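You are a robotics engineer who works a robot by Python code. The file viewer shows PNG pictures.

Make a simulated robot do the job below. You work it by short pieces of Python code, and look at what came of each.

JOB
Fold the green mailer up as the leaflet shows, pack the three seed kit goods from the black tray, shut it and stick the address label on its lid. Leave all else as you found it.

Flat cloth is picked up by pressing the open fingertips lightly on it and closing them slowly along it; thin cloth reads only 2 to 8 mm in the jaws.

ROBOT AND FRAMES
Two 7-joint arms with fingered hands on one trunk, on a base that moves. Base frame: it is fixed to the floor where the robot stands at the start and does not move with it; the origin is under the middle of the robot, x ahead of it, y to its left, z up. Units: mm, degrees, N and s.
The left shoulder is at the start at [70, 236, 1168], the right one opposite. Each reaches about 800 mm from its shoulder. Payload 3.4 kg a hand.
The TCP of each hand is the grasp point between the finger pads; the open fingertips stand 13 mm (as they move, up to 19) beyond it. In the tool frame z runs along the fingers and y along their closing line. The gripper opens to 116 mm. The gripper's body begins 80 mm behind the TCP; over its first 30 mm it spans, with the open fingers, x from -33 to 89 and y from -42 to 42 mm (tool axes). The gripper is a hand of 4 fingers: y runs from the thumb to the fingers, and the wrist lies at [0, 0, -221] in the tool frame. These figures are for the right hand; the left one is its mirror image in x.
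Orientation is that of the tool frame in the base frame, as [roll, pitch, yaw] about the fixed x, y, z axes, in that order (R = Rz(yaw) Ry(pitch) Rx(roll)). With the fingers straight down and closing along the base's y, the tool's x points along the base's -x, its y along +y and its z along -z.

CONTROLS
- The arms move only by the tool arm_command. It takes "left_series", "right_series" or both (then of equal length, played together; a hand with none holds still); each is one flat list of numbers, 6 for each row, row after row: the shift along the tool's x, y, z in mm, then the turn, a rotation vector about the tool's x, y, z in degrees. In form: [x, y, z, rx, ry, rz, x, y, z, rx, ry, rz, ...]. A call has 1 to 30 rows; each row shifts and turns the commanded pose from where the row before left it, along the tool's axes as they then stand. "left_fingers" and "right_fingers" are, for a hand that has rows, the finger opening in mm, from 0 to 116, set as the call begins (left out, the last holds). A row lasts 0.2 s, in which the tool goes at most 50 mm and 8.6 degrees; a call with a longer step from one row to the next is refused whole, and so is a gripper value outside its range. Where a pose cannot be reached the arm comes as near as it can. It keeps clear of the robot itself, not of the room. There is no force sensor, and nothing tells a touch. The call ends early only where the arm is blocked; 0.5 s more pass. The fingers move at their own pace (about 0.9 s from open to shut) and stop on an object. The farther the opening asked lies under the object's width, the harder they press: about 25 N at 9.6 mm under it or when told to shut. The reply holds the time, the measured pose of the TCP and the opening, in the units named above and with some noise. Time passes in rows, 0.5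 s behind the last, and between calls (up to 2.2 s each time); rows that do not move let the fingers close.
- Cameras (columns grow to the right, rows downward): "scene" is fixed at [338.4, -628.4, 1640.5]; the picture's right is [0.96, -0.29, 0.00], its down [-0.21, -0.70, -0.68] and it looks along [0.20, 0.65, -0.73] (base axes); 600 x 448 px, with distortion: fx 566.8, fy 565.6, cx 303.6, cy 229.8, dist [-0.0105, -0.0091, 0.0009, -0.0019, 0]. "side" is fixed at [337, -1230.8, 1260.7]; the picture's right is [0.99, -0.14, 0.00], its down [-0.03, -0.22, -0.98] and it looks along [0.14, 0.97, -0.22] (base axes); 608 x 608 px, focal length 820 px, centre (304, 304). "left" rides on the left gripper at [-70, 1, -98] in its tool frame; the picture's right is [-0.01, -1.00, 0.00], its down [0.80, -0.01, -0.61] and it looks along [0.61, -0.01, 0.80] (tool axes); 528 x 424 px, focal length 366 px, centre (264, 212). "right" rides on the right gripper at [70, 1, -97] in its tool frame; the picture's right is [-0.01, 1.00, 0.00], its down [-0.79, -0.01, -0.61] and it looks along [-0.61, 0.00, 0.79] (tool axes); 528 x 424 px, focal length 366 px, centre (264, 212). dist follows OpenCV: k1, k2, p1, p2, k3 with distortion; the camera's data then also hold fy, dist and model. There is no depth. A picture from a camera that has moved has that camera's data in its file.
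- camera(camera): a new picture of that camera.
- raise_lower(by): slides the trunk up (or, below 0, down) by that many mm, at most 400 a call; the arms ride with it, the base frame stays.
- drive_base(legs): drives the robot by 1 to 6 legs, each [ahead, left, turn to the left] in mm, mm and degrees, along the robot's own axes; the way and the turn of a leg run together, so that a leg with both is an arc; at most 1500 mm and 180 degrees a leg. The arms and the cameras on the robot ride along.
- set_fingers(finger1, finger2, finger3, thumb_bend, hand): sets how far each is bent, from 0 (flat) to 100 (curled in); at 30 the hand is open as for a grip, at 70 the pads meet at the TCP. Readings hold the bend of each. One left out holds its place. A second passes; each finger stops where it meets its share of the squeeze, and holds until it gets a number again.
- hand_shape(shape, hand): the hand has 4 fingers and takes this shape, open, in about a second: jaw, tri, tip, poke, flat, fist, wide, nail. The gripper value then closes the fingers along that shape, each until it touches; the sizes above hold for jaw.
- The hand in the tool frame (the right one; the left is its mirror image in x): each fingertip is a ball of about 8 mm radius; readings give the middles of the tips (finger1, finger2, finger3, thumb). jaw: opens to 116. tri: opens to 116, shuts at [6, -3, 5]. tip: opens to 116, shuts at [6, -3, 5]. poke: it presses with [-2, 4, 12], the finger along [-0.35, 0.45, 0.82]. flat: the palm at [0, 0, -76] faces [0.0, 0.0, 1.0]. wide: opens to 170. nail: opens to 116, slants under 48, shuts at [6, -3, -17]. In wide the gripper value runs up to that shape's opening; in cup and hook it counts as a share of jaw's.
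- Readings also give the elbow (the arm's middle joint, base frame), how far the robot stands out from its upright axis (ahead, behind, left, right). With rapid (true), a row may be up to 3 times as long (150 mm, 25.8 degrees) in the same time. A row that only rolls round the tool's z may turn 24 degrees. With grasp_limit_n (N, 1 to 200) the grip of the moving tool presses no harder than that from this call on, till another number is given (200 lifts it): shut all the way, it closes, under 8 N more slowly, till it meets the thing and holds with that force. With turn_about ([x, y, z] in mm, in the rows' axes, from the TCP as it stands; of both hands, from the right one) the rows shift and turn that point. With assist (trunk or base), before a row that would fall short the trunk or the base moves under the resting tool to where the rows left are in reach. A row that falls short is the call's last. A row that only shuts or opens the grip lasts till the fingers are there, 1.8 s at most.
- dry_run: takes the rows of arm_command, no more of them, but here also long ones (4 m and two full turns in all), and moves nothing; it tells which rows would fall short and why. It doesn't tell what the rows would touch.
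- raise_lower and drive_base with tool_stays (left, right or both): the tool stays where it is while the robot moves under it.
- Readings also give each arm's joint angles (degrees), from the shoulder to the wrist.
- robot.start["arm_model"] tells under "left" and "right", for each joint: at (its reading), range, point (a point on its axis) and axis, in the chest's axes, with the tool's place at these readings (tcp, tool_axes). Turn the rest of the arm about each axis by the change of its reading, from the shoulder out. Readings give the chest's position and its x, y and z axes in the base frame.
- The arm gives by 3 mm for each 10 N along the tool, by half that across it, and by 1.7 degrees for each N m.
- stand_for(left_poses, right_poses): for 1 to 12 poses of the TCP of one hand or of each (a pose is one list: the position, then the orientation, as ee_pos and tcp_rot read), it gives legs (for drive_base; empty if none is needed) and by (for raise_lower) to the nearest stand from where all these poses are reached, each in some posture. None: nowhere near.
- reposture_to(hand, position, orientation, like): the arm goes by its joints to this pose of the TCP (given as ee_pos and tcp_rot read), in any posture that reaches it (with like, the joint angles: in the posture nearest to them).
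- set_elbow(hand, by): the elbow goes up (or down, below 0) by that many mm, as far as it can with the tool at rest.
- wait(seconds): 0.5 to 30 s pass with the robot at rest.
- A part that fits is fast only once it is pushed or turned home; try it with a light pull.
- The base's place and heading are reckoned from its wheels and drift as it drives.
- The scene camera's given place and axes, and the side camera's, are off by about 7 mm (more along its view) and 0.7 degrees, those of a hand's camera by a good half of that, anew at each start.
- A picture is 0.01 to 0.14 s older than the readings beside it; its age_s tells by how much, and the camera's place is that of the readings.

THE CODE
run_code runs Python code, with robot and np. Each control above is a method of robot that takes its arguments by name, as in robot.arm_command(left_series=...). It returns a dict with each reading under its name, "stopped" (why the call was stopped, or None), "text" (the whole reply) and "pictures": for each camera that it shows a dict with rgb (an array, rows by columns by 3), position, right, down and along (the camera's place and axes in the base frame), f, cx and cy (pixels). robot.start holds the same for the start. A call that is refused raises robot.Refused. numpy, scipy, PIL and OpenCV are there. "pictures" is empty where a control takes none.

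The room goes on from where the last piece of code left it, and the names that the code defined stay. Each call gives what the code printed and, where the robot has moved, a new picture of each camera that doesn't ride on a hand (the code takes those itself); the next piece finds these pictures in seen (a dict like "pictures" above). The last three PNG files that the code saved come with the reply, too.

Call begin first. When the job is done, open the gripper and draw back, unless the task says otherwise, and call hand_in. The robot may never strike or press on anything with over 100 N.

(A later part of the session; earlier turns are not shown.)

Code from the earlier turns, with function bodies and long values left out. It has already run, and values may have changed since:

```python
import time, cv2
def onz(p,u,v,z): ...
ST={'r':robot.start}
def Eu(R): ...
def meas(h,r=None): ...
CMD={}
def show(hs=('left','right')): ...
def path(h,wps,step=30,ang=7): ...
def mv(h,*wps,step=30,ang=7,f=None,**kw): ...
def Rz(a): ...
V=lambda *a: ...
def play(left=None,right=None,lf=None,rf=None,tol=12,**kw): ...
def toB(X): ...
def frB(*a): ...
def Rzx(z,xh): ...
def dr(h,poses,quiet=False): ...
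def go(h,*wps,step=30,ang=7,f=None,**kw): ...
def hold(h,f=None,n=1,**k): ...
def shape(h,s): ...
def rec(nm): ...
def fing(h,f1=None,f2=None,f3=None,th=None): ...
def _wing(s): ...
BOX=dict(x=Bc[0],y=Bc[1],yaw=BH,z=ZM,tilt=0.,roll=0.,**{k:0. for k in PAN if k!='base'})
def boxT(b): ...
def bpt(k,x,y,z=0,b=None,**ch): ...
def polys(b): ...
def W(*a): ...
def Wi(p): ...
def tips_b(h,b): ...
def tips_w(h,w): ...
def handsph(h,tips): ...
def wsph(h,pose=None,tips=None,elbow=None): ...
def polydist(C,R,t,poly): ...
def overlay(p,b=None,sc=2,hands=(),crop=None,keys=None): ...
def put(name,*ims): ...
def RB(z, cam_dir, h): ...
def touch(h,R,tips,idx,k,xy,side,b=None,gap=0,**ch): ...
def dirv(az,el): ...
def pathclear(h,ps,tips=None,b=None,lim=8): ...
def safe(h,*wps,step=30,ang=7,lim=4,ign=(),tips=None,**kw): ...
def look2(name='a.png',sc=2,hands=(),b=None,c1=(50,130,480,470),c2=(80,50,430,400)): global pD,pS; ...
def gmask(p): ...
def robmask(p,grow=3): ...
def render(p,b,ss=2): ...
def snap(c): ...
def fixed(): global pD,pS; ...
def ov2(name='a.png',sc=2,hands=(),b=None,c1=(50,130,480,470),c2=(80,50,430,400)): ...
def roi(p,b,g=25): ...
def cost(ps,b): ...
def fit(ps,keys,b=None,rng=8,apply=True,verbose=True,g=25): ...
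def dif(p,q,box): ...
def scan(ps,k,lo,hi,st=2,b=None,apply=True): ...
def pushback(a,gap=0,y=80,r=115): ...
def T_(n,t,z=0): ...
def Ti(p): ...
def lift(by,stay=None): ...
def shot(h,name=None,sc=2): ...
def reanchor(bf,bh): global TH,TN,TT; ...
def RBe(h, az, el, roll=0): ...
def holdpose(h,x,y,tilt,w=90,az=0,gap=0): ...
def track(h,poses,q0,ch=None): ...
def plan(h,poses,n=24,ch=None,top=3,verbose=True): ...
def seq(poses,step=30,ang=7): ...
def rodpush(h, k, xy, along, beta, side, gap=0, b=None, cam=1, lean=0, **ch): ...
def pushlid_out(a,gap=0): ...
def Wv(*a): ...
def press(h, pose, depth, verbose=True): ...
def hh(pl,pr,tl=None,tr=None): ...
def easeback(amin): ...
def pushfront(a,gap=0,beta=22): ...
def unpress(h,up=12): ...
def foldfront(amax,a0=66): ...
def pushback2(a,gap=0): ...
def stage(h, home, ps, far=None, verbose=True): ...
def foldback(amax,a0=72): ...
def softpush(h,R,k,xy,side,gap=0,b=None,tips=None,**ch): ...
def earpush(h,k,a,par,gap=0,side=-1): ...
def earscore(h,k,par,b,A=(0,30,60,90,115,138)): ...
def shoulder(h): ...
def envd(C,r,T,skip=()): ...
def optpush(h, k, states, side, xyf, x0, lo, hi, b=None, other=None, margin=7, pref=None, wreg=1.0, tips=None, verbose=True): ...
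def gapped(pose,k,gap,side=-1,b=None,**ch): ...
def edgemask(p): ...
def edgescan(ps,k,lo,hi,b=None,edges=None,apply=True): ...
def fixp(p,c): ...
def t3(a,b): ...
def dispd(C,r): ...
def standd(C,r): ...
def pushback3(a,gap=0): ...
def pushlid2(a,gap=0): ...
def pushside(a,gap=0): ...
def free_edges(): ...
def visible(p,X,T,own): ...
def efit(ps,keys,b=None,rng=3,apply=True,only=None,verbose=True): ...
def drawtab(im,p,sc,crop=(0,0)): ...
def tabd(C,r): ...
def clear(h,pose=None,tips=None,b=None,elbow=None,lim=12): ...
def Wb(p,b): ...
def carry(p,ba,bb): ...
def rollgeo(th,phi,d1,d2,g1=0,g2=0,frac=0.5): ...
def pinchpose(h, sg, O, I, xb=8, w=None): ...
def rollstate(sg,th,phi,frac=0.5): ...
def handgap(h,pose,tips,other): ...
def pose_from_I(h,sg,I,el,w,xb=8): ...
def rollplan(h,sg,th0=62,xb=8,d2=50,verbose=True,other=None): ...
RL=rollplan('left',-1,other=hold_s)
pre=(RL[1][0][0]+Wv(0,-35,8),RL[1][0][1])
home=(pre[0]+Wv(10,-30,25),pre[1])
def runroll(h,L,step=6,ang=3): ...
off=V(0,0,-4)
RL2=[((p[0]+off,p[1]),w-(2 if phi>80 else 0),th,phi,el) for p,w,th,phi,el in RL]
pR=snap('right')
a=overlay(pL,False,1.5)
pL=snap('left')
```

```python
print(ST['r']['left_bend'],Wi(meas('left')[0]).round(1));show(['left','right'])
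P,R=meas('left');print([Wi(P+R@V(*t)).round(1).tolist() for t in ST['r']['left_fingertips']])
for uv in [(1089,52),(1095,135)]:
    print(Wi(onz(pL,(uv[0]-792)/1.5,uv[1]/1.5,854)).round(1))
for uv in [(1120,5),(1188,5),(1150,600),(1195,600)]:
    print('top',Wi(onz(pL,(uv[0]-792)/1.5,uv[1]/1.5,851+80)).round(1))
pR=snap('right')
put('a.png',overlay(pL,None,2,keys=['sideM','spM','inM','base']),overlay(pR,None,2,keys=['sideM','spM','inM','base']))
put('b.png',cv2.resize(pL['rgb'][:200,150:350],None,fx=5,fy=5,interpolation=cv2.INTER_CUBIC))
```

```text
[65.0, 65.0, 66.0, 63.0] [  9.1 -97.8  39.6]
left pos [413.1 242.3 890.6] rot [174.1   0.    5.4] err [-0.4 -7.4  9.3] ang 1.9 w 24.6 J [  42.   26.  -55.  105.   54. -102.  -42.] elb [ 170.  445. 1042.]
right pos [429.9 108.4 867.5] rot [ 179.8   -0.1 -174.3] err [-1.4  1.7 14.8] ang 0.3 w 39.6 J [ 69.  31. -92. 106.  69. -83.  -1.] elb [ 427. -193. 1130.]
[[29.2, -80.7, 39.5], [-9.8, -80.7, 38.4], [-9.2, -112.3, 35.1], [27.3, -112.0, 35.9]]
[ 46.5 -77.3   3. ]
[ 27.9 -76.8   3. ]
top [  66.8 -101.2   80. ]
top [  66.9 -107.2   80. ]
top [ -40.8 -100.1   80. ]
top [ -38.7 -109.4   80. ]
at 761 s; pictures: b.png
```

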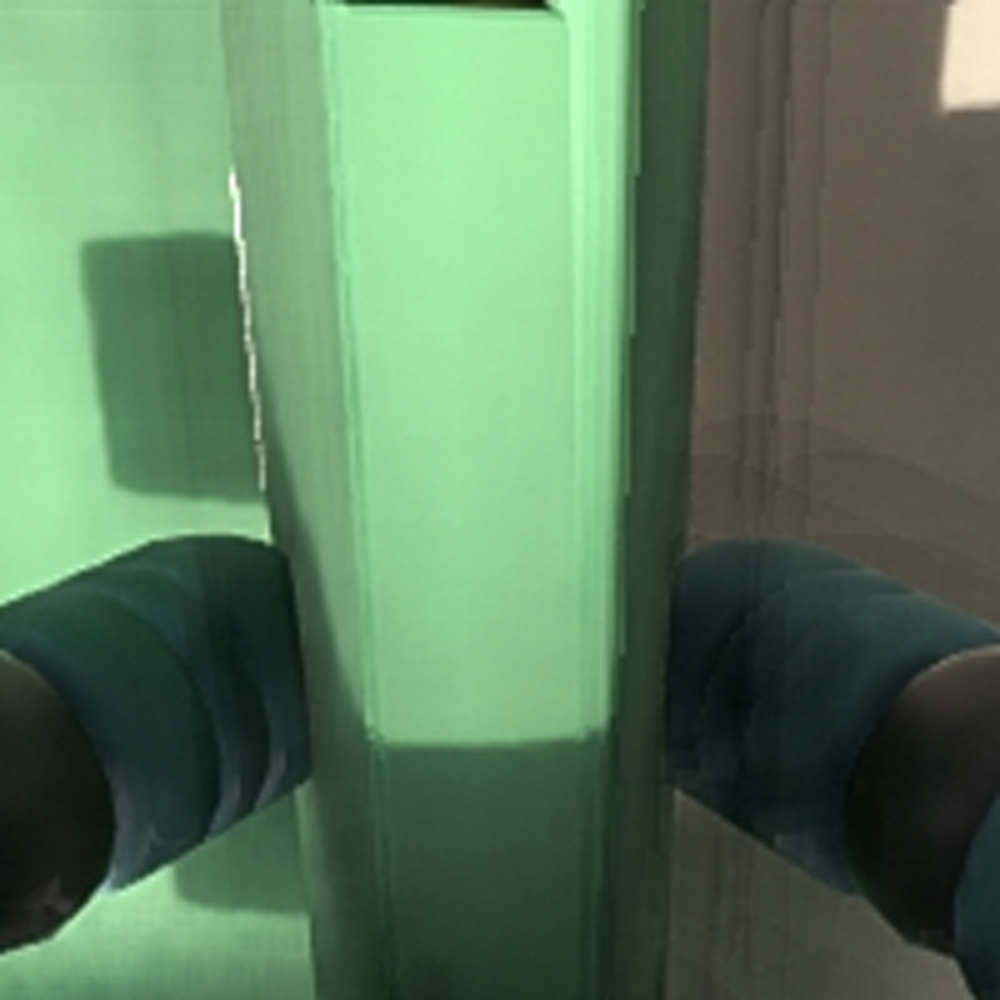

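```python
bb=rollstate(-1,90,162)
put('a.png',overlay(pL,bb,1.5,keys=['sideM','spM','inM','base','feM','beM']),overlay(pR,bb,1.5,keys=['sideM','spM','inM','base']))
fixed()
put('c.png',overlay(pS,False,5,crop=(160,120,280,230)),overlay(pD,False,5,crop=(190,270,340,390)))
```

```text
at 761 s; pictures: a.png, c.png
```

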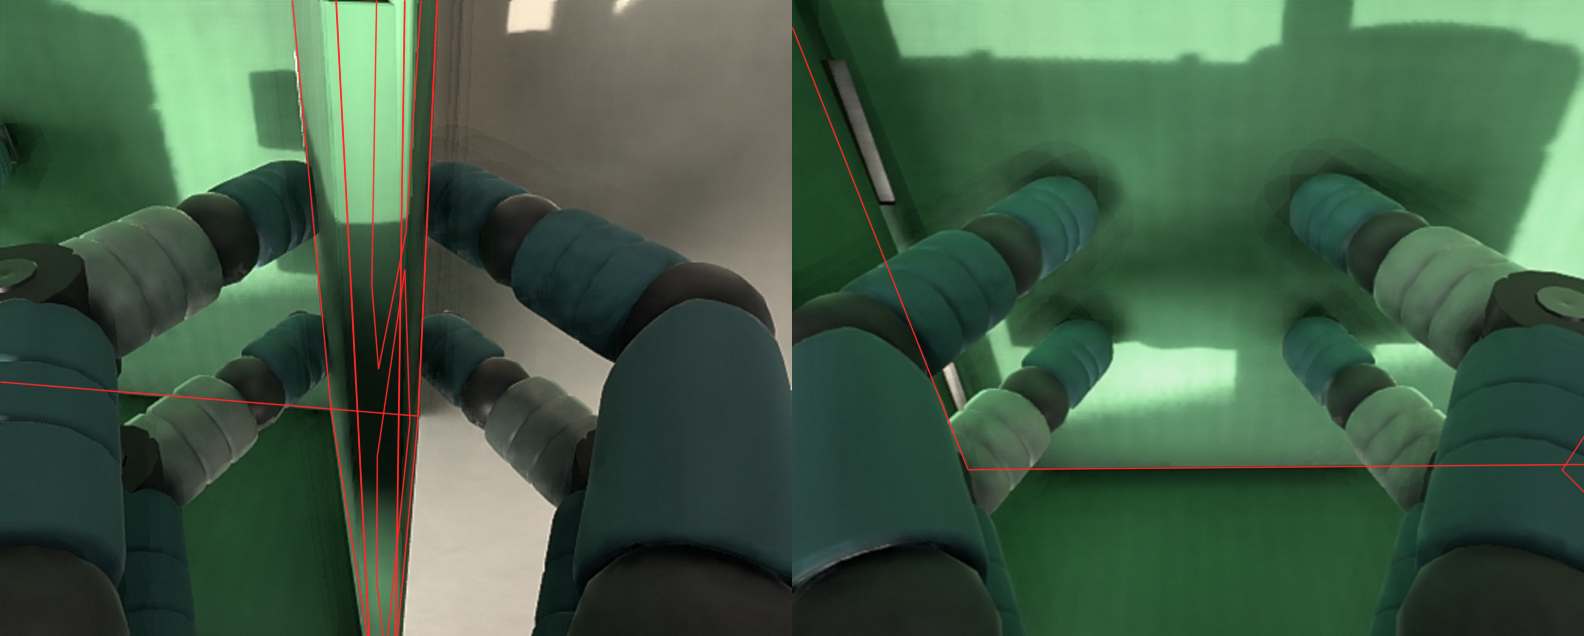

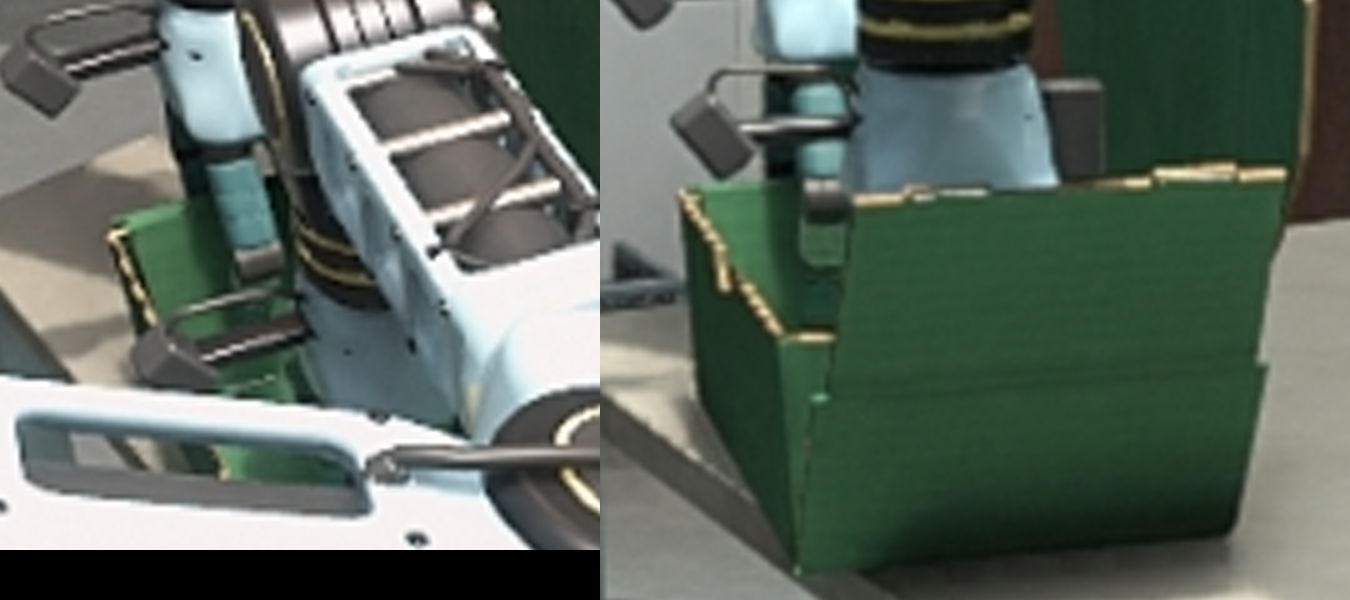

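```python
am=robot.start['arm_model']['left']
print(am if not isinstance(am,dict) else {k:v for k,v in am.items() if k!='joints'})
try:
    print([j['range'] for j in am['joints']])
except Exception as e: print(e)
print(ST['r']['left_joint angles']);print(Wi(CMD['left'][0]),Eu(CMD['left'][1]))
print(clear('left',None,None,bb,elbow=ST['r']['left_elbow'],lim=25))
```

```text
{'at': [84.9, 40.34, -61.65, 103.4, -88.04, 115.21, -27.48], 'range': [[-66.0, 170.0], [-23.0, 147.0], [-147.0, 147.0], [2.0, 144.0], [-164.0, 164.0], [-115.0, 115.0], [-172.0, 172.0]], 'point': [[67.2, 169.2, 0.2], [67.2, 236.1, 0.2], [129.5, 289.3, -5.2], [292.4, 394.0, -5.7], [358.0, 329.6, 36.8], [443.9, 164.0, 125.0], [444.1, 164.0, 70.0]], 'axis': [[0.0, -1.0, 0.0001], [0.0866, 0.0001, 0.9962], [-0.7593, -0.6474, 0.0661], [0.23, -0.362, -0.9034], [-0.4163, 0.8025, -0.4275], [0.887, 0.4617, 0.003], [-0.0035, 0.0002, 1.0]], 'slides': [False, False, False, False, False, False, False], 'tcp': [444.7, 164.0, -96.4], 'tool_axes': [[-1.0, -0.0003, -0.0035], [-0.0003, 1.0, -0.0002], [0.0035, -0.0002, -1.0]]}
'joints'
[41.9, 25.9, -54.8, 104.9, 53.9, -102.1, -41.9]
[   8.  -105.    30.3] [176.    0.    5.5]
{'feM': (-0.3, 'tip3-'), 'beM': (0.6, 'tip2-'), 'sideM': (-4.7, 'tip3-'), 'spM': (22.0, 'mid3+'), 'inM': (-1.6, 'tip1-')}
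at 761 s; pictures: none, as the robot has not moved
```

```python
Rl=CMD['left'][1]
def rep(h,tag=''):
    P,R=meas(h);T_=[Wi(P+R@V(*t)).round(1).tolist() for t in ST['r'][h+'_fingertips']]
    print(tag,'w',ST['r'][h+'_gripper_width'],'pos',Wi(P).round(1),'err',(Rz(BOX['yaw']).T@(P-CMD[h][0])).round(1),'tips y',[t[1] for t in T_],'z',[t[2] for t in T_])
mv('left',(W(8,-96,34),Rl),step=4);rep('left','eased')
hold('left',36,3);rep('left','open')
mv('left',(W(8,-93,16),Rl),step=4,tol=16);rep('left','down')
pL=snap('left');a=overlay(pL,False,1.5)
mv('left',(W(8,-96,15),Rl),step=1,f=0,tol=16);hold('left',None,3,tol=16);rep('left','shut')
pL=snap('left');put('a.png',a,overlay(pL,False,1.5))
```

```text
eased w 21.3 pos [  8.9 -96.9  37.8] err [ 0.9 -0.9  3.8] tips y [-88.7, -90.8, -108.2, -108.6] z [39.7, 39.1, 36.6, 36.2]
open w 36.4 pos [  8.7 -95.8  40.5] err [0.7 0.2 6.5] tips y [-69.7, -69.4, -121.6, -121.6] z [39.3, 39.1, 33.4, 33.1]
down w 36.4 pos [  9.7 -91.8  20.6] err [1.7 1.2 4.6] tips y [-65.7, -65.4, -117.6, -117.6] z [19.4, 19.2, 13.5, 13.2]
shut w 10.5 pos [  9.4 -95.   19. ] err [1.4 1.  4. ] tips y [-89.7, -89.9, -108.1, -108.3] z [15.6, 15.4, 14.3, 14.7]
at 769 s; pictures: scene, side, a.png
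```

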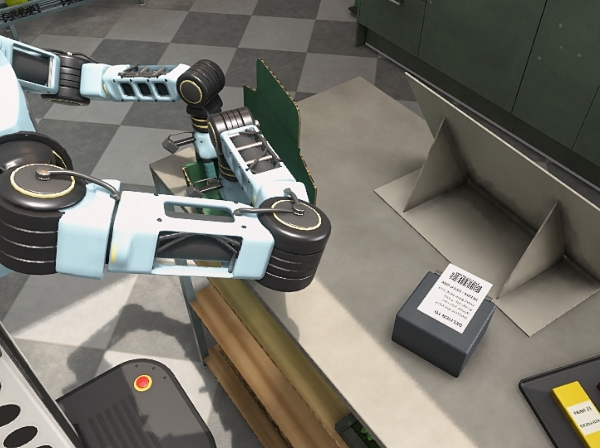

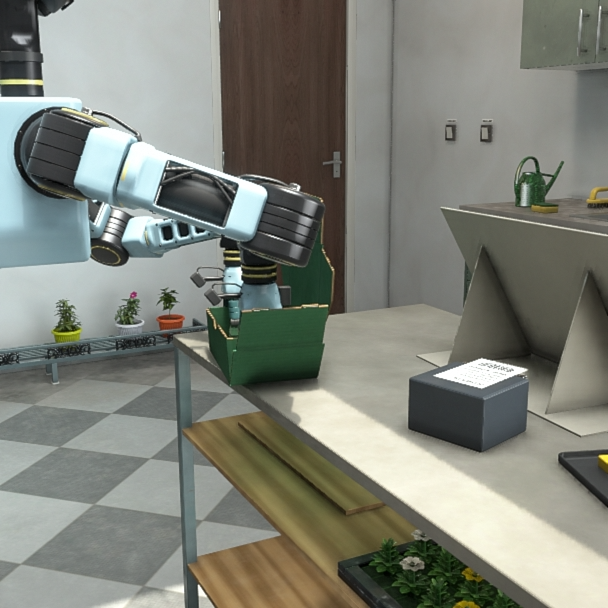

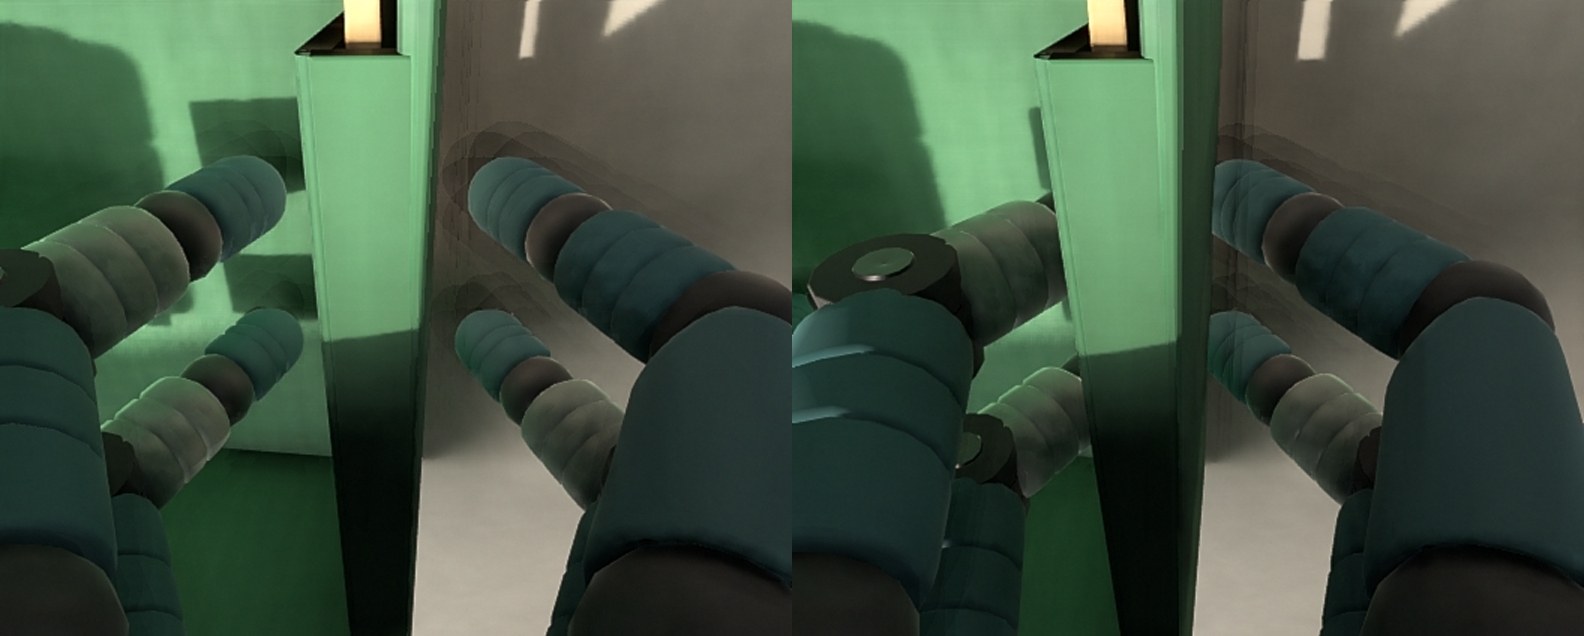

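```python
hold('left',50,3);rep('left','open')
mv('left',(W(8,-97,115),Rl),step=12)
unpress('right',10)
pL=snap('left');pR=snap('right');fixed()
put('a.png',overlay(pL,None,1.5,keys=['base','spM']),overlay(pR,None,1.5,keys=['base']))
ov2('b.png')
```

```text
open w 49.8 pos [ 10.5 -96.6  19.5] err [ 2.5 -0.6  4.5] tips y [-63.1, -63.4, -127.6, -129.0] z [17.6, 17.5, 11.7, 12.4]
at 774 s; pictures: scene, side, a.png, b.png
```

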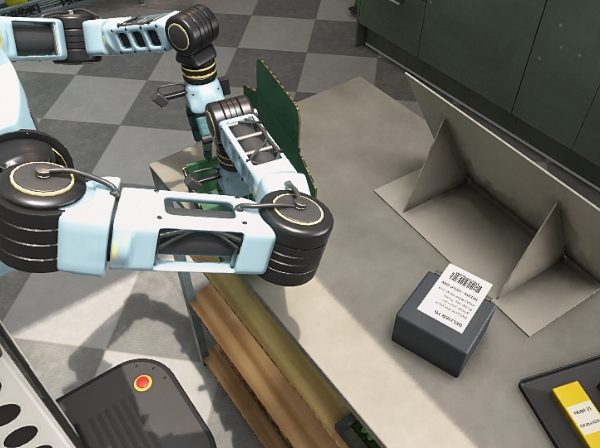

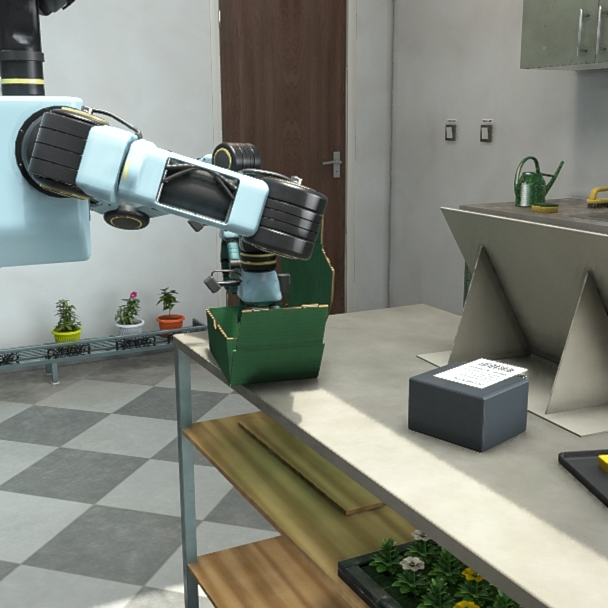

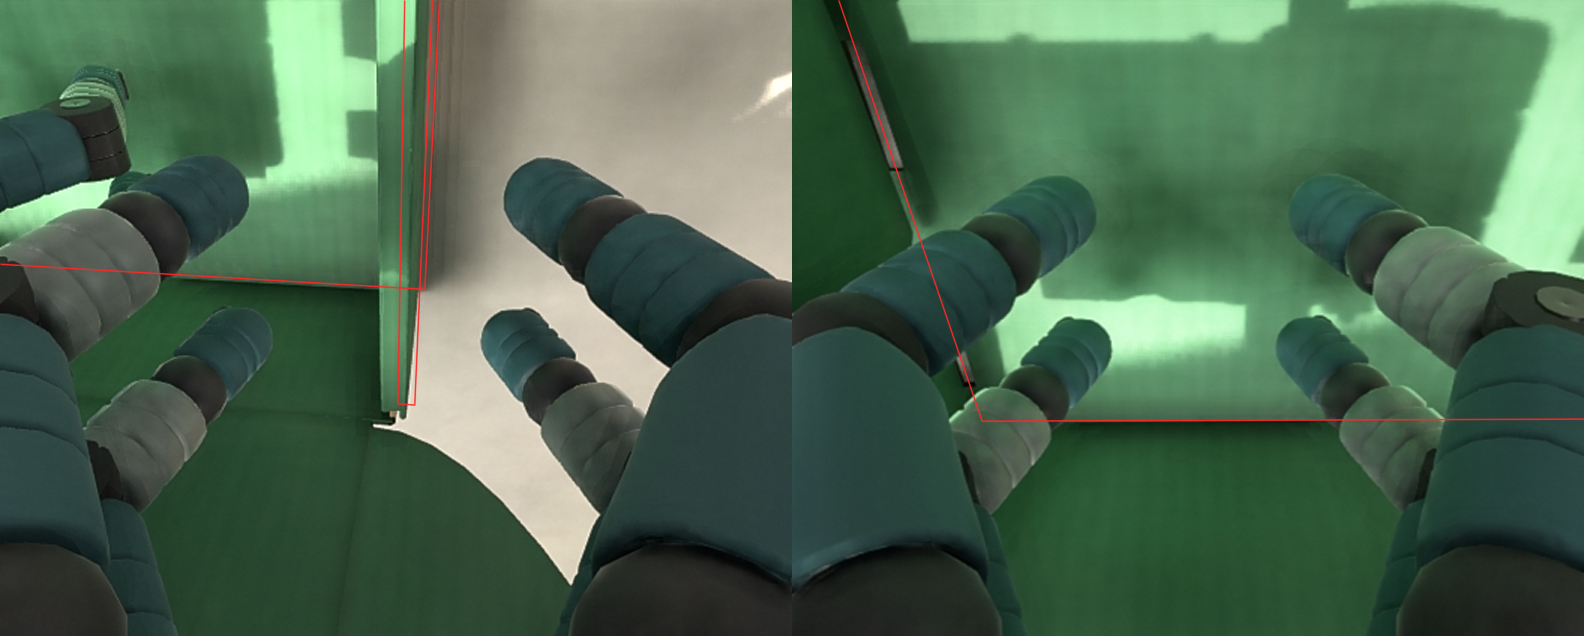

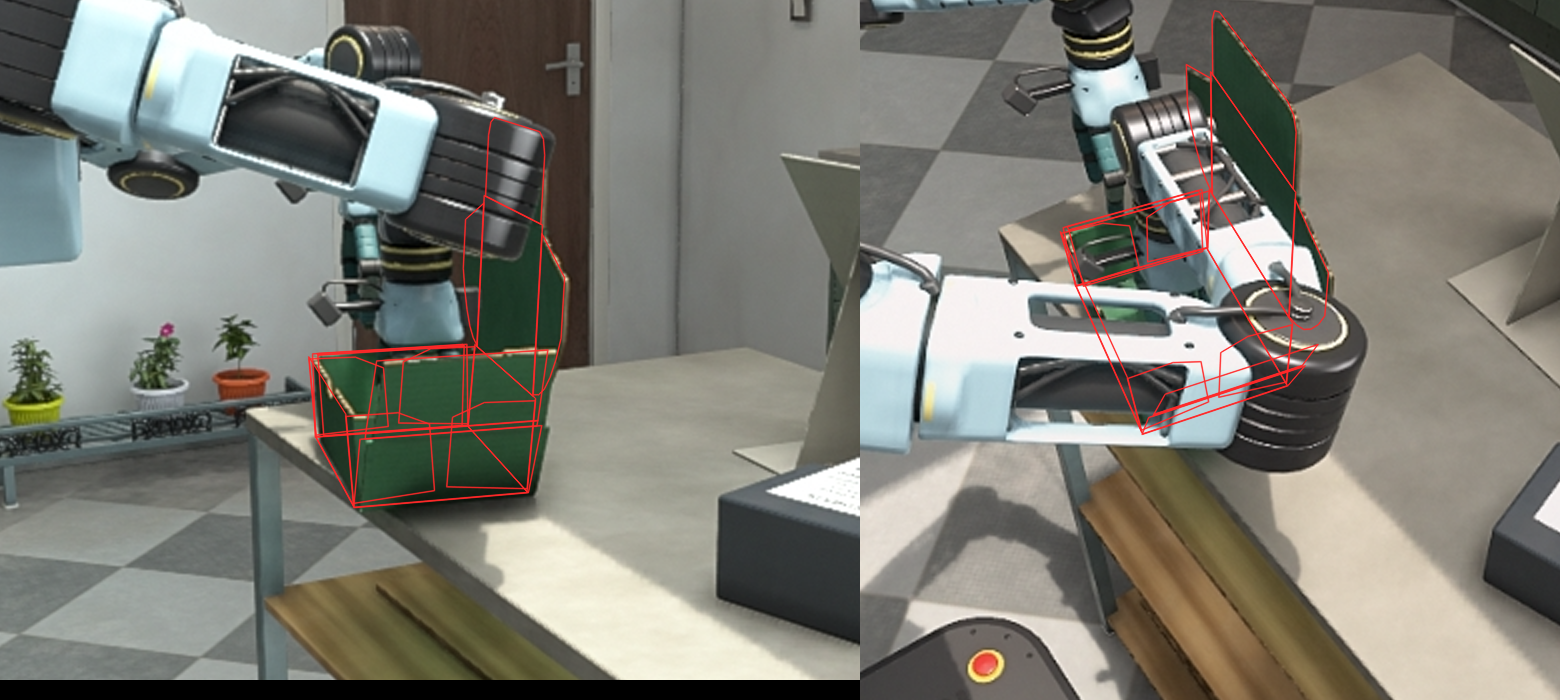

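```python
c=W(0,5,0);BOX.update(x=float(c[0]),y=float(c[1]),back=86.5)
go('left',(W(20,-200,190),RB(V(0,0.35,-1),V(1,0,0),'left')))
Rd=RB(V(0,0,-1),V(1,0,0),'right')
safe('right',(W(6,30,110),Rd),lim=0,ign=('base','table'),step=15)
safe('right',(W(60,10,170),Rd),lim=10);hold('right',116,3)
pR=snap('right');fixed()
fit([pD,pS],['x','y','yaw','back','lid','sideP'],rng=3)
put('a.png',overlay(pR,None,1.5),overlay(pR,False,1.5));ov2('b.png')
```

```text
{'x': 435.2, 'y': 137.9, 'yaw': -174.3, 'back': 86.9, 'lid': 0.8, 'sideP': 59.3} 671
at 780 s; pictures: scene, side, a.png, b.png
```

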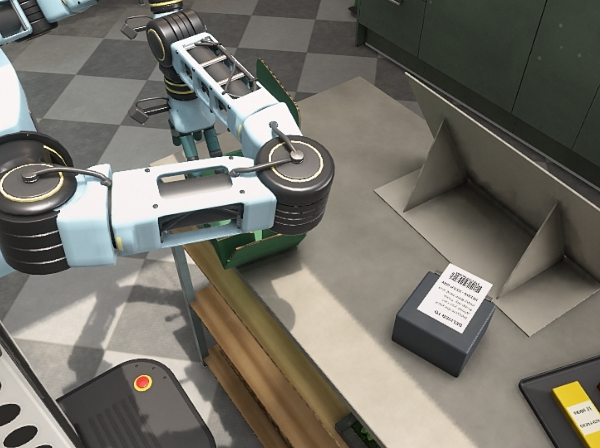

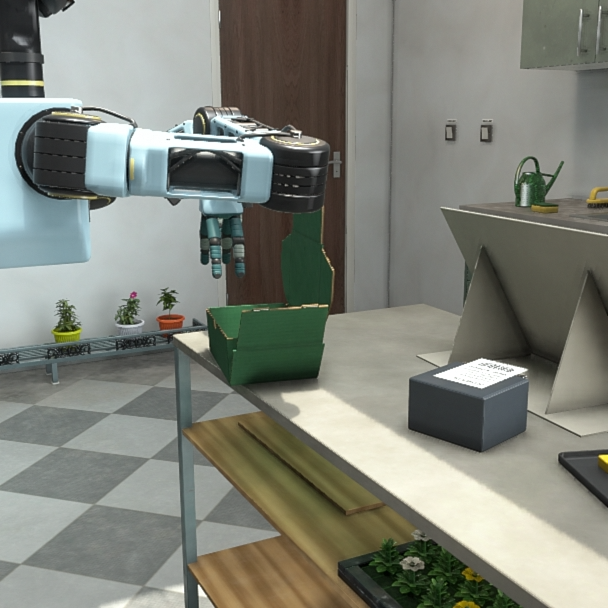

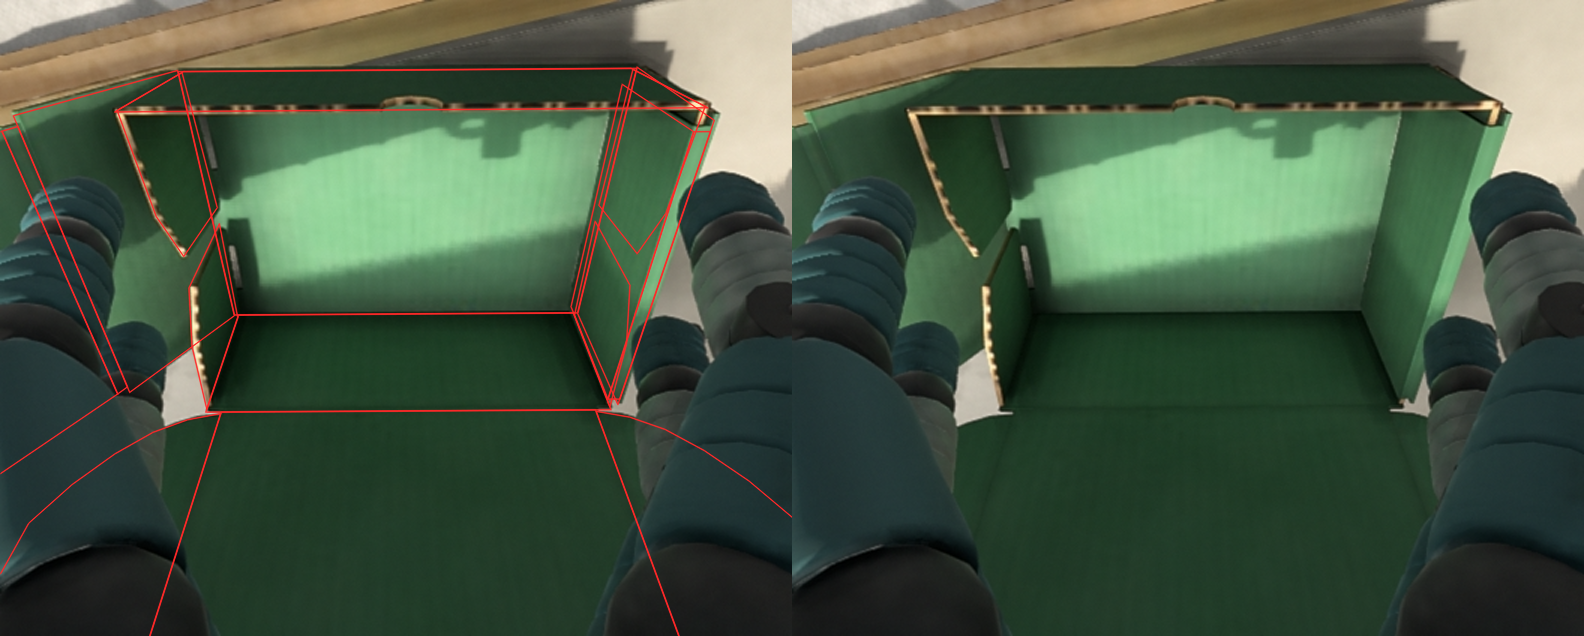

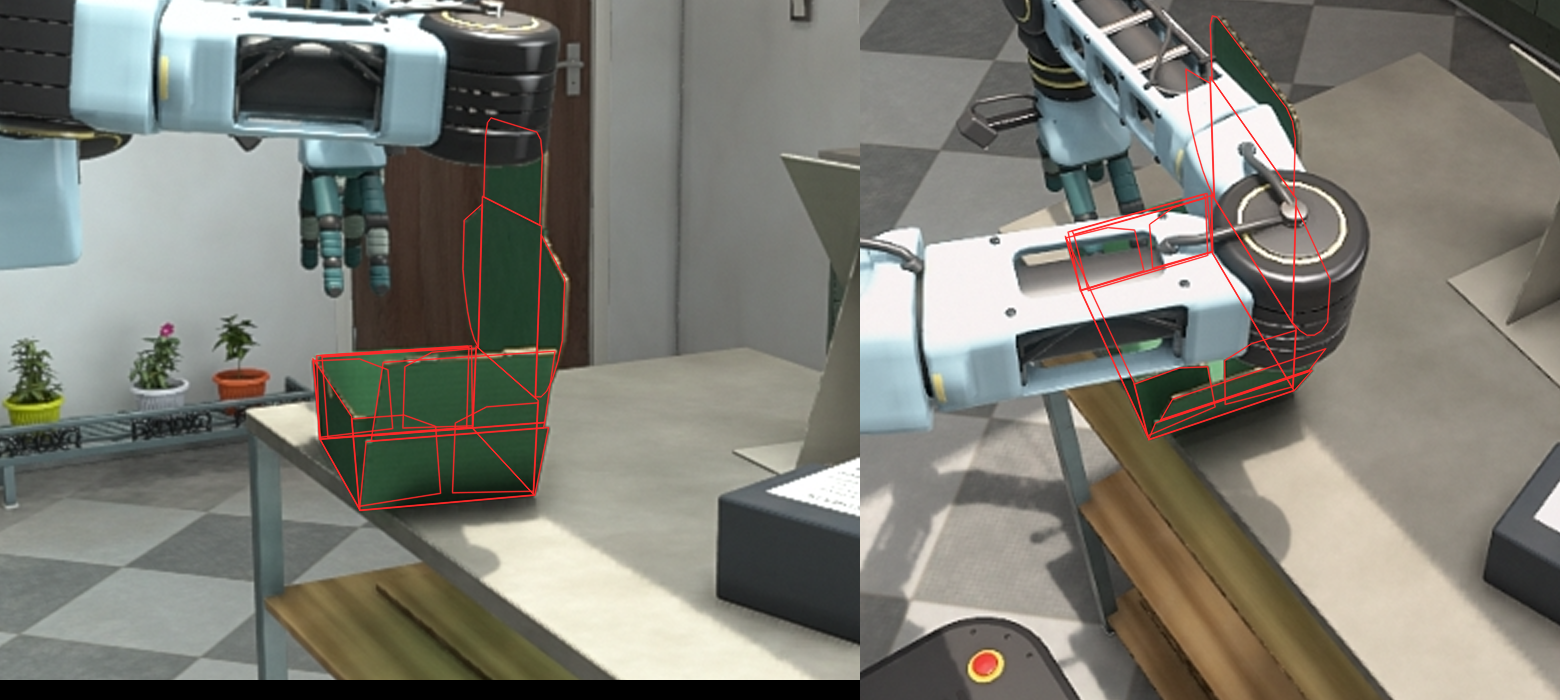

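```python
efit([pR],['x','y','yaw','front','back','feP','beP'])
hold('right',116,1)
Rv=RB(V(-0.45,-0.25,-1),V(0.3,1,0),'right')
Rv=RB(V(0,0,-1),V(0.15,1,0),'right')
p=(W(20,-15,150),Rv)
print(pathclear('right',path('right',[p]),lim=10),dr('right',path('right',[p])))
im=overlay(pR,False,6,crop=(350,50,490,290));put('a.png',im[::1])
```

```text
{'x': 430.0, 'y': 139.0, 'yaw': -174.0, 'front': 90.1, 'back': 87.4, 'feP': 89.7, 'beP': 94.9} 62.5 315
{} True
at 780 s; pictures: scene, side, a.png
```

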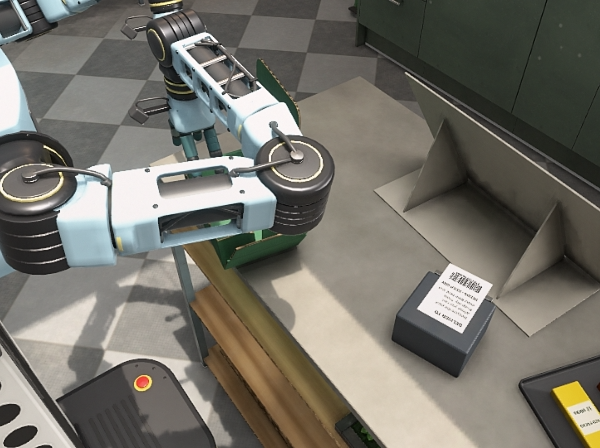

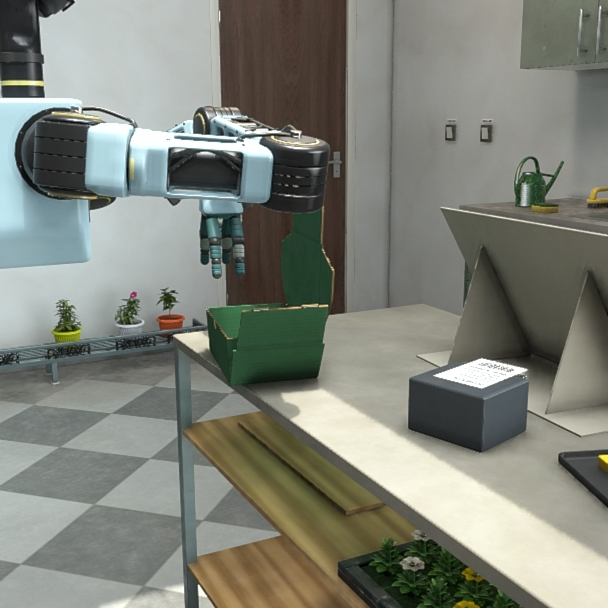

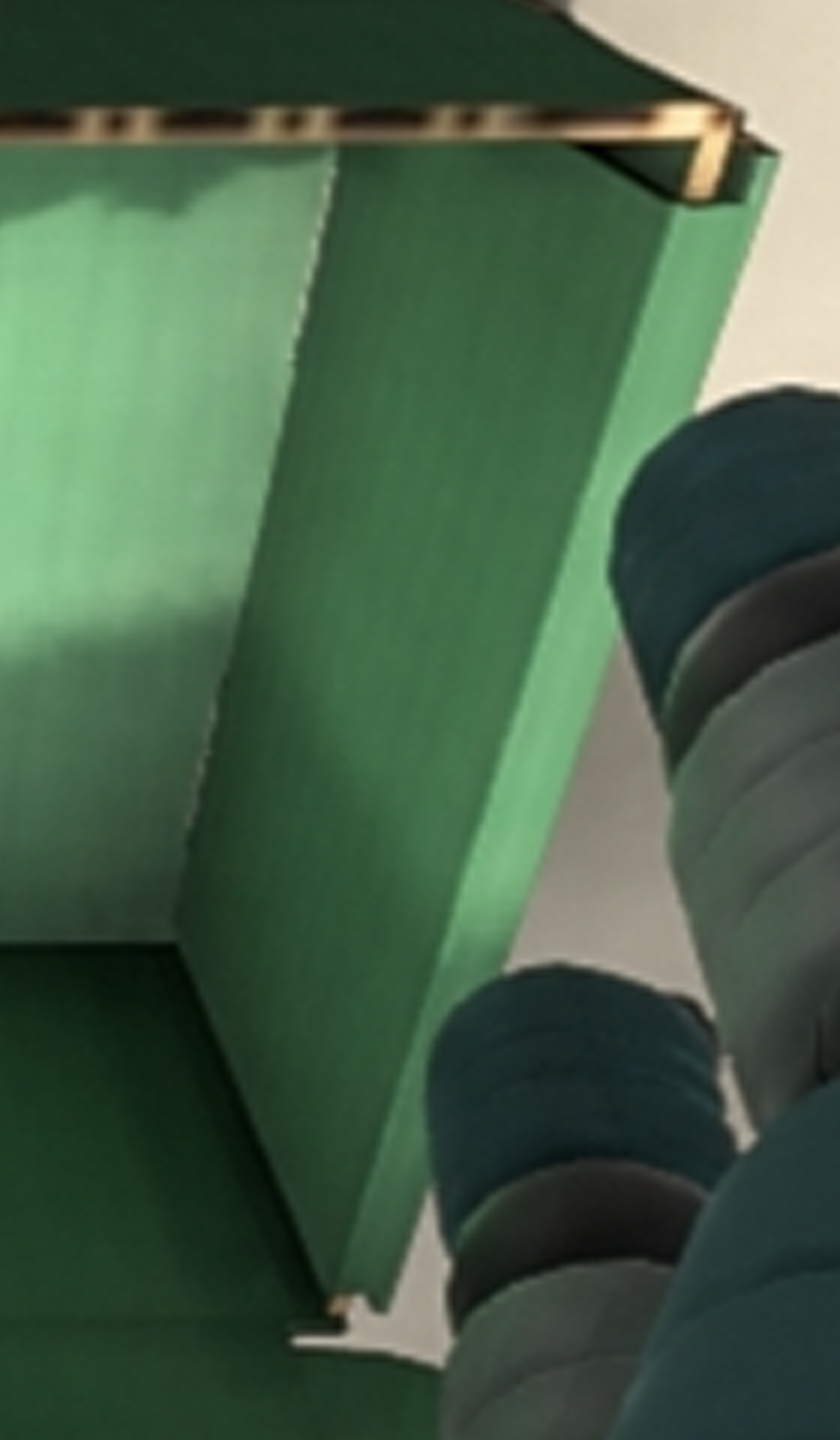

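```python
for uv in [(330,150),(295,365),(215,710),(185,850),(178,940)]:
    print(Wi(onz(pR,350+uv[0]/6-0.4,50+uv[1]/6-0.4,852)).round(1))
for uv in [(1001,118),(1008,168),(1022,246),(1030,287)]:
    print('P slot',Wi(onz(pR,(uv[0]-792)/1.5,uv[1]/1.5,852)).round(1))
Rv=RB(V(0,0,-1),V(0.1,1,0),'right')
safe('right',(W(20,-15,165),Rv),lim=10)
safe('right',(W(10,-45,110),Rv),lim=5,step=15)
pR=snap('right');put('a.png',overlay(pR,False,2.5))
```

```text
[ 45.9 -97.    1. ]
[ 18.6 -98.4   1. ]
[-33.  -97.7   1. ]
[-57.4 -97.8   1. ]
[-74.2 -99.7   1. ]
P slot [45.6 98.4  1. ]
P slot [ 20.  100.3   1. ]
P slot [-26.4 102.1   1. ]
P slot [-54.6 102.8   1. ]
at 785 s; pictures: scene, side, a.png
```

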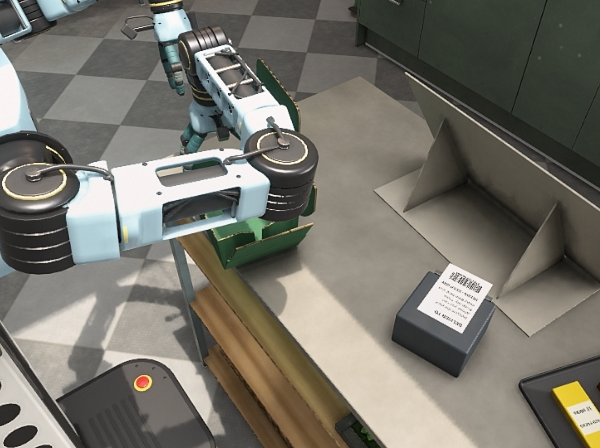

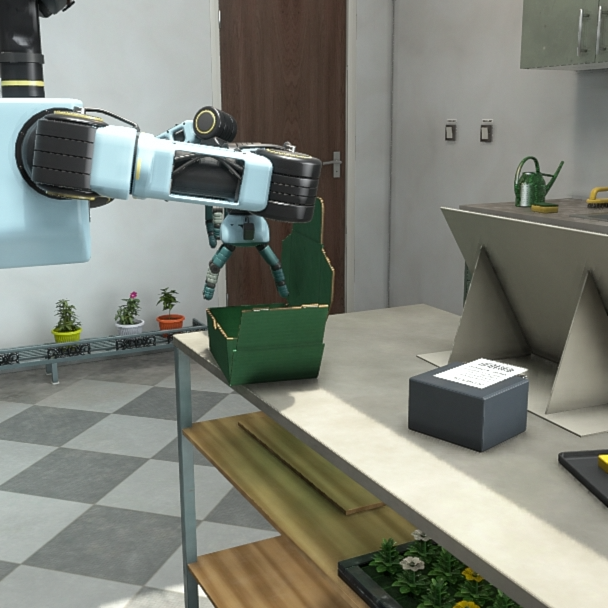

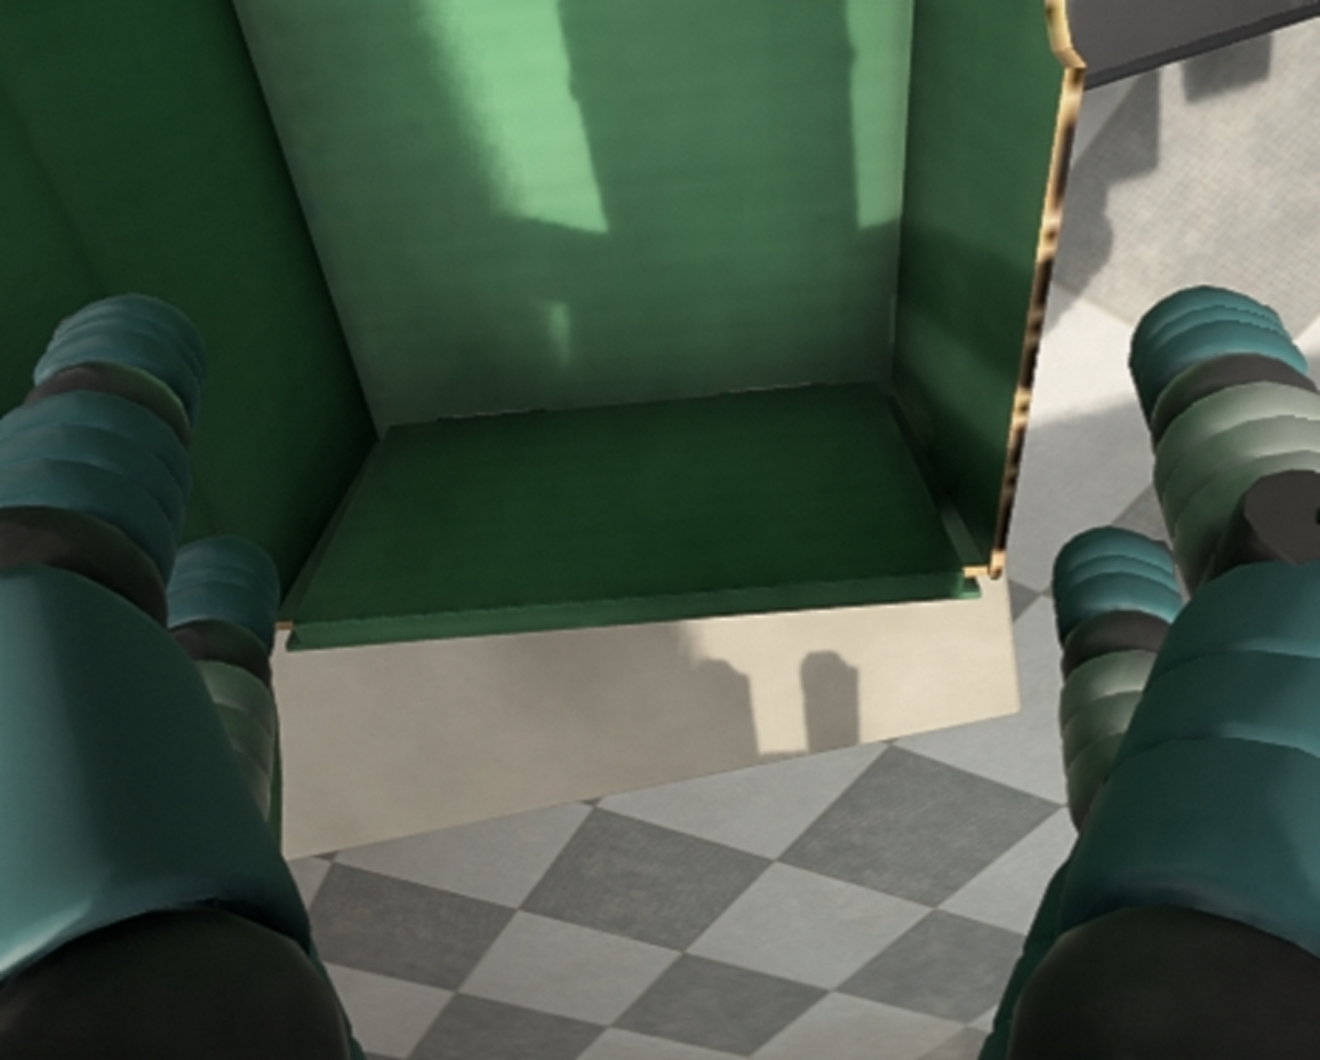

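```python
im=pR['rgb'][135:190,140:370].astype(float);im=np.clip(im*1.9,0,255).astype(np.uint8)
put('a.png',cv2.resize(im,None,fx=6.5,fy=6.5,interpolation=cv2.INTER_CUBIC))
for uv in [(390,426),(440,418),(545,410),(720,392),(820,383),(880,382)]:
    print(Wi(onz(pR,uv[0]/2.5-0.3,uv[1]/2.5-0.3,852)).round(1))
for uv in [(295,626),(960,574),(290,648),(975,596)]:
    print('top',Wi(onz(pR,uv[0]/2.5-0.3,uv[1]/2.5-0.3,851+79)).round(1))
```

```text
[ -69.5 -100.5    1. ]
[-55.3 -99.6   1. ]
[ -26.4 -100.2    1. ]
[ 21.2 -99.9   1. ]
[  47.9 -100.1    1. ]
[  63.8 -101.5    1. ]
top [ -71.8 -101.8   79. ]
top [  64.4 -102.8   79. ]
top [ -75.  -107.9   79. ]
top [  68.  -109.1   79. ]
at 785 s; pictures: a.png
```

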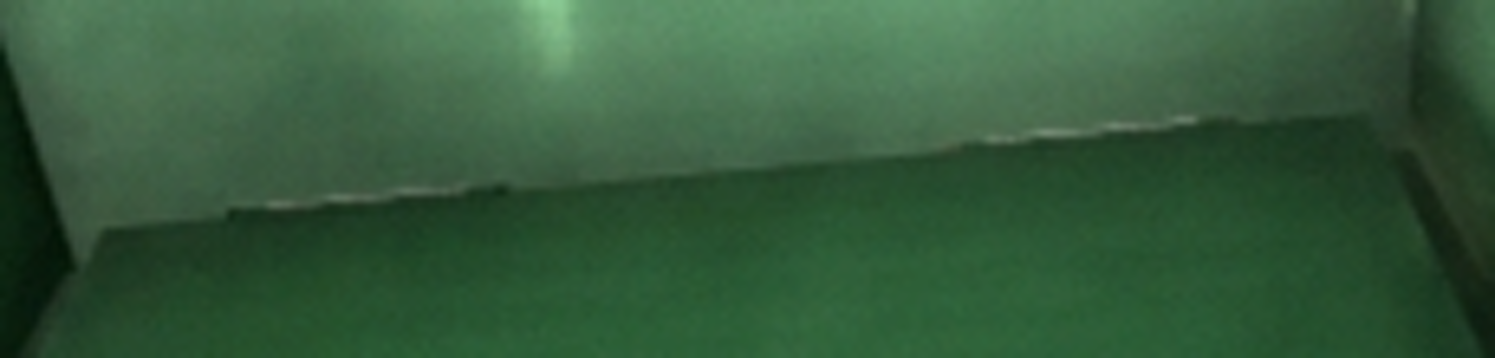

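```python
BOX.update(x=431.5,y=139.5,yaw=-174.2,front=89,back=87,feP=91,beP=94,sideM=90,spM=90,inM=90,feM=90,beM=90,sideP=59.5,lid=1)
hpL=holdpose('left',4,-37,0,w=40)
print(clear('left',hpL,tips_w('left',40),rollstate(1,90,108),lim=14))
RR=rollplan('right',1,th0=60,other=wsph('left',hpL,tips_w('left',40)))
pre=(RR[1][0][0]+Wv(0,35,8),RR[1][0][1]);homeR=(pre[0]+Wv(10,30,30),pre[1])
via=[(W(20,-15,190),Rv),(W(40,150,230),RB(V(0,-0.3,-1),V(1,0,0),'right')),(W(40,270,180),RB(V(0,-1,-0.5),V(1,0,0),'right')),homeR]
ps=path('right',via);print(pathclear('right',ps,lim=15));print(dr('right',ps),dr('right',ps+seq([homeR,pre]+[r[0] for r in RR[1:]])[1:]))
```

```text
{'base': (0.7, 'tip0+'), 'inP': (7.6, 'prox0-'), 'feM': (7.7, 'prox3+'), 'beM': (7.7, 'prox2+'), 'sideM': (10.4, 'prox2+'), 'spM': (13.5, 'prox2+'), 'inM': (4.4, 'prox2-'), 'table': (2.7, 'tip0')}
60 4 [  8. 220.  54.] w 81 el -10 {'table': (-2.1, 'prox2')} (181.7, 'tip0', 'prox0')
60 4 [  8. 200.  64.] w 81 el -10 {} (165.3, 'tip0', 'prox0')
60 4 [  8. 193.  67.] w 81 el -10 {'inP': (-0.0, 'tip0-')} (159.6, 'tip0', 'prox0')
70 10 [  8. 169.  81.] w 81 el -12 {'inP': (-0.0, 'tip0-')} (139.8, 'tip0', 'palm')
78 16 [  8. 147.  87.] w 81 el -14 {'inP': (-0.0, 'tip0-')} (116.0, 'tip0', 'palm')
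85 20 [  8. 128.  89.] w 81 el -16 {'inP': (-0.0, 'tip0-')} (95.8, 'tip0', 'palm')
90 24 [  8. 114.  89.] w 81 el -17 {'inP': (0.0, 'tip0-')} (80.4, 'tip0', 'palm')
90 36 [  8. 107.  86.] w 82 el -23 {'inP': (0.0, 'tip0-')} (70.0, 'tip0', 'palm')
90 48 [  8. 102.  83.] w 82 el -28 {'sideP': (3.4, 'tip2-'), 'inP': (0.0, 'tip0-')} (60.3, 'tip0', 'palm')
90 60 [ 8. 97. 79.] w 80 el -34 {'sideP': (2.1, 'tip2-'), 'inP': (-0.0, 'tip0-')} (52.0, 'tip0', 'palm')
90 72 [ 8. 93. 74.] w 76 el -39 {'sideP': (0.9, 'tip2-'), 'inP': (0.0, 'tip0-')} (45.6, 'tip0', 'palm')
90 84 [ 8. 89. 69.] w 72 el -45 {'feP': (3.5, 'tip3-'), 'sideP': (0.0, 'tip2-'), 'inP': (-0.0, 'tip0-')} (39.4, 'tip0', 'prox0')
90 96 [ 8. 88. 63.] w 67 el -50 {'feP': (3.5, 'tip3-'), 'sideP': (0.0, 'tip2-'), 'inP': (0.0, 'tip0-')} (32.3, 'tip0', 'prox0')
90 108 [ 8. 87. 57.] w 61 el -56 {'feP': (3.5, 'tip3-'), 'sideP': (-0.0, 'tip3-'), 'inP': (0.0, 'tip0-')} (27.1, 'tip0', 'prox0')
90 120 [ 8. 88. 52.] w 55 el -61 {'feP': (3.5, 'tip3-'), 'sideP': (-0.0, 'tip3-'), 'inP': (0.0, 'tip0-')} (25.6, 'tip0', 'prox0')
90 132 [ 8. 90. 47.] w 46 el -68 {'feP': (3.5, 'tip3-'), 'sideP': (-0.0, 'tip3-'), 'inP': (-0.0, 'tip0-')} (28.9, 'tip0', 'prox0')
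90 144 [ 8. 92. 42.] w 37 el -74 {'feP': (3.5, 'tip3-'), 'sideP': (-0.0, 'tip3-'), 'inP': (0.0, 'tip0-')} (32.0, 'mid0', 'prox0')
90 156 [ 8. 96. 39.] w 28 el -81 {'feP': (3.5, 'tip3-'), 'sideP': (-0.0, 'tip2-'), 'inP': (-0.0, 'tip0-')} (32.7, 'mid0', 'prox0')
90 168 [  8. 100.  36.] w 18 el -86 {'feP': (3.5, 'tip3-'), 'sideP': (-0.0, 'tip2-'), 'inP': (0.1, 'tip0-')} (32.0, 'prox0', 'prox0')
90 180 [  8. 105.  34.] w 8 el -86 {'feP': (2.4, 'tip0+'), 'beP': (-1.2, 'tip1+'), 'sideP': (-0.1, 'tip2-'), 'inP': (-0.1, 'tip0-')} (38.8, 'prox0', 'prox0')
{}
right hand would fall short: row 26 (row 26: joint 3, 5 at its end (1 is at the shoulder); short by 8.0 mm and 2.0 degrees; another posture of the arm reaches the last pose; with assist the robot looks for a place from which the rows are in reach)
right hand would fall short: row 13, 14, 15, 16, 17, 18 (row 13: joint 3, 5 at its end (1 is at the shoulder); short by 7.0 mm and 2.0 degrees; another posture of the arm reaches the last pose; with assist the robot looks for a place from which the rows are in reach)
False False
at 785 s; pictures: scene, side
```

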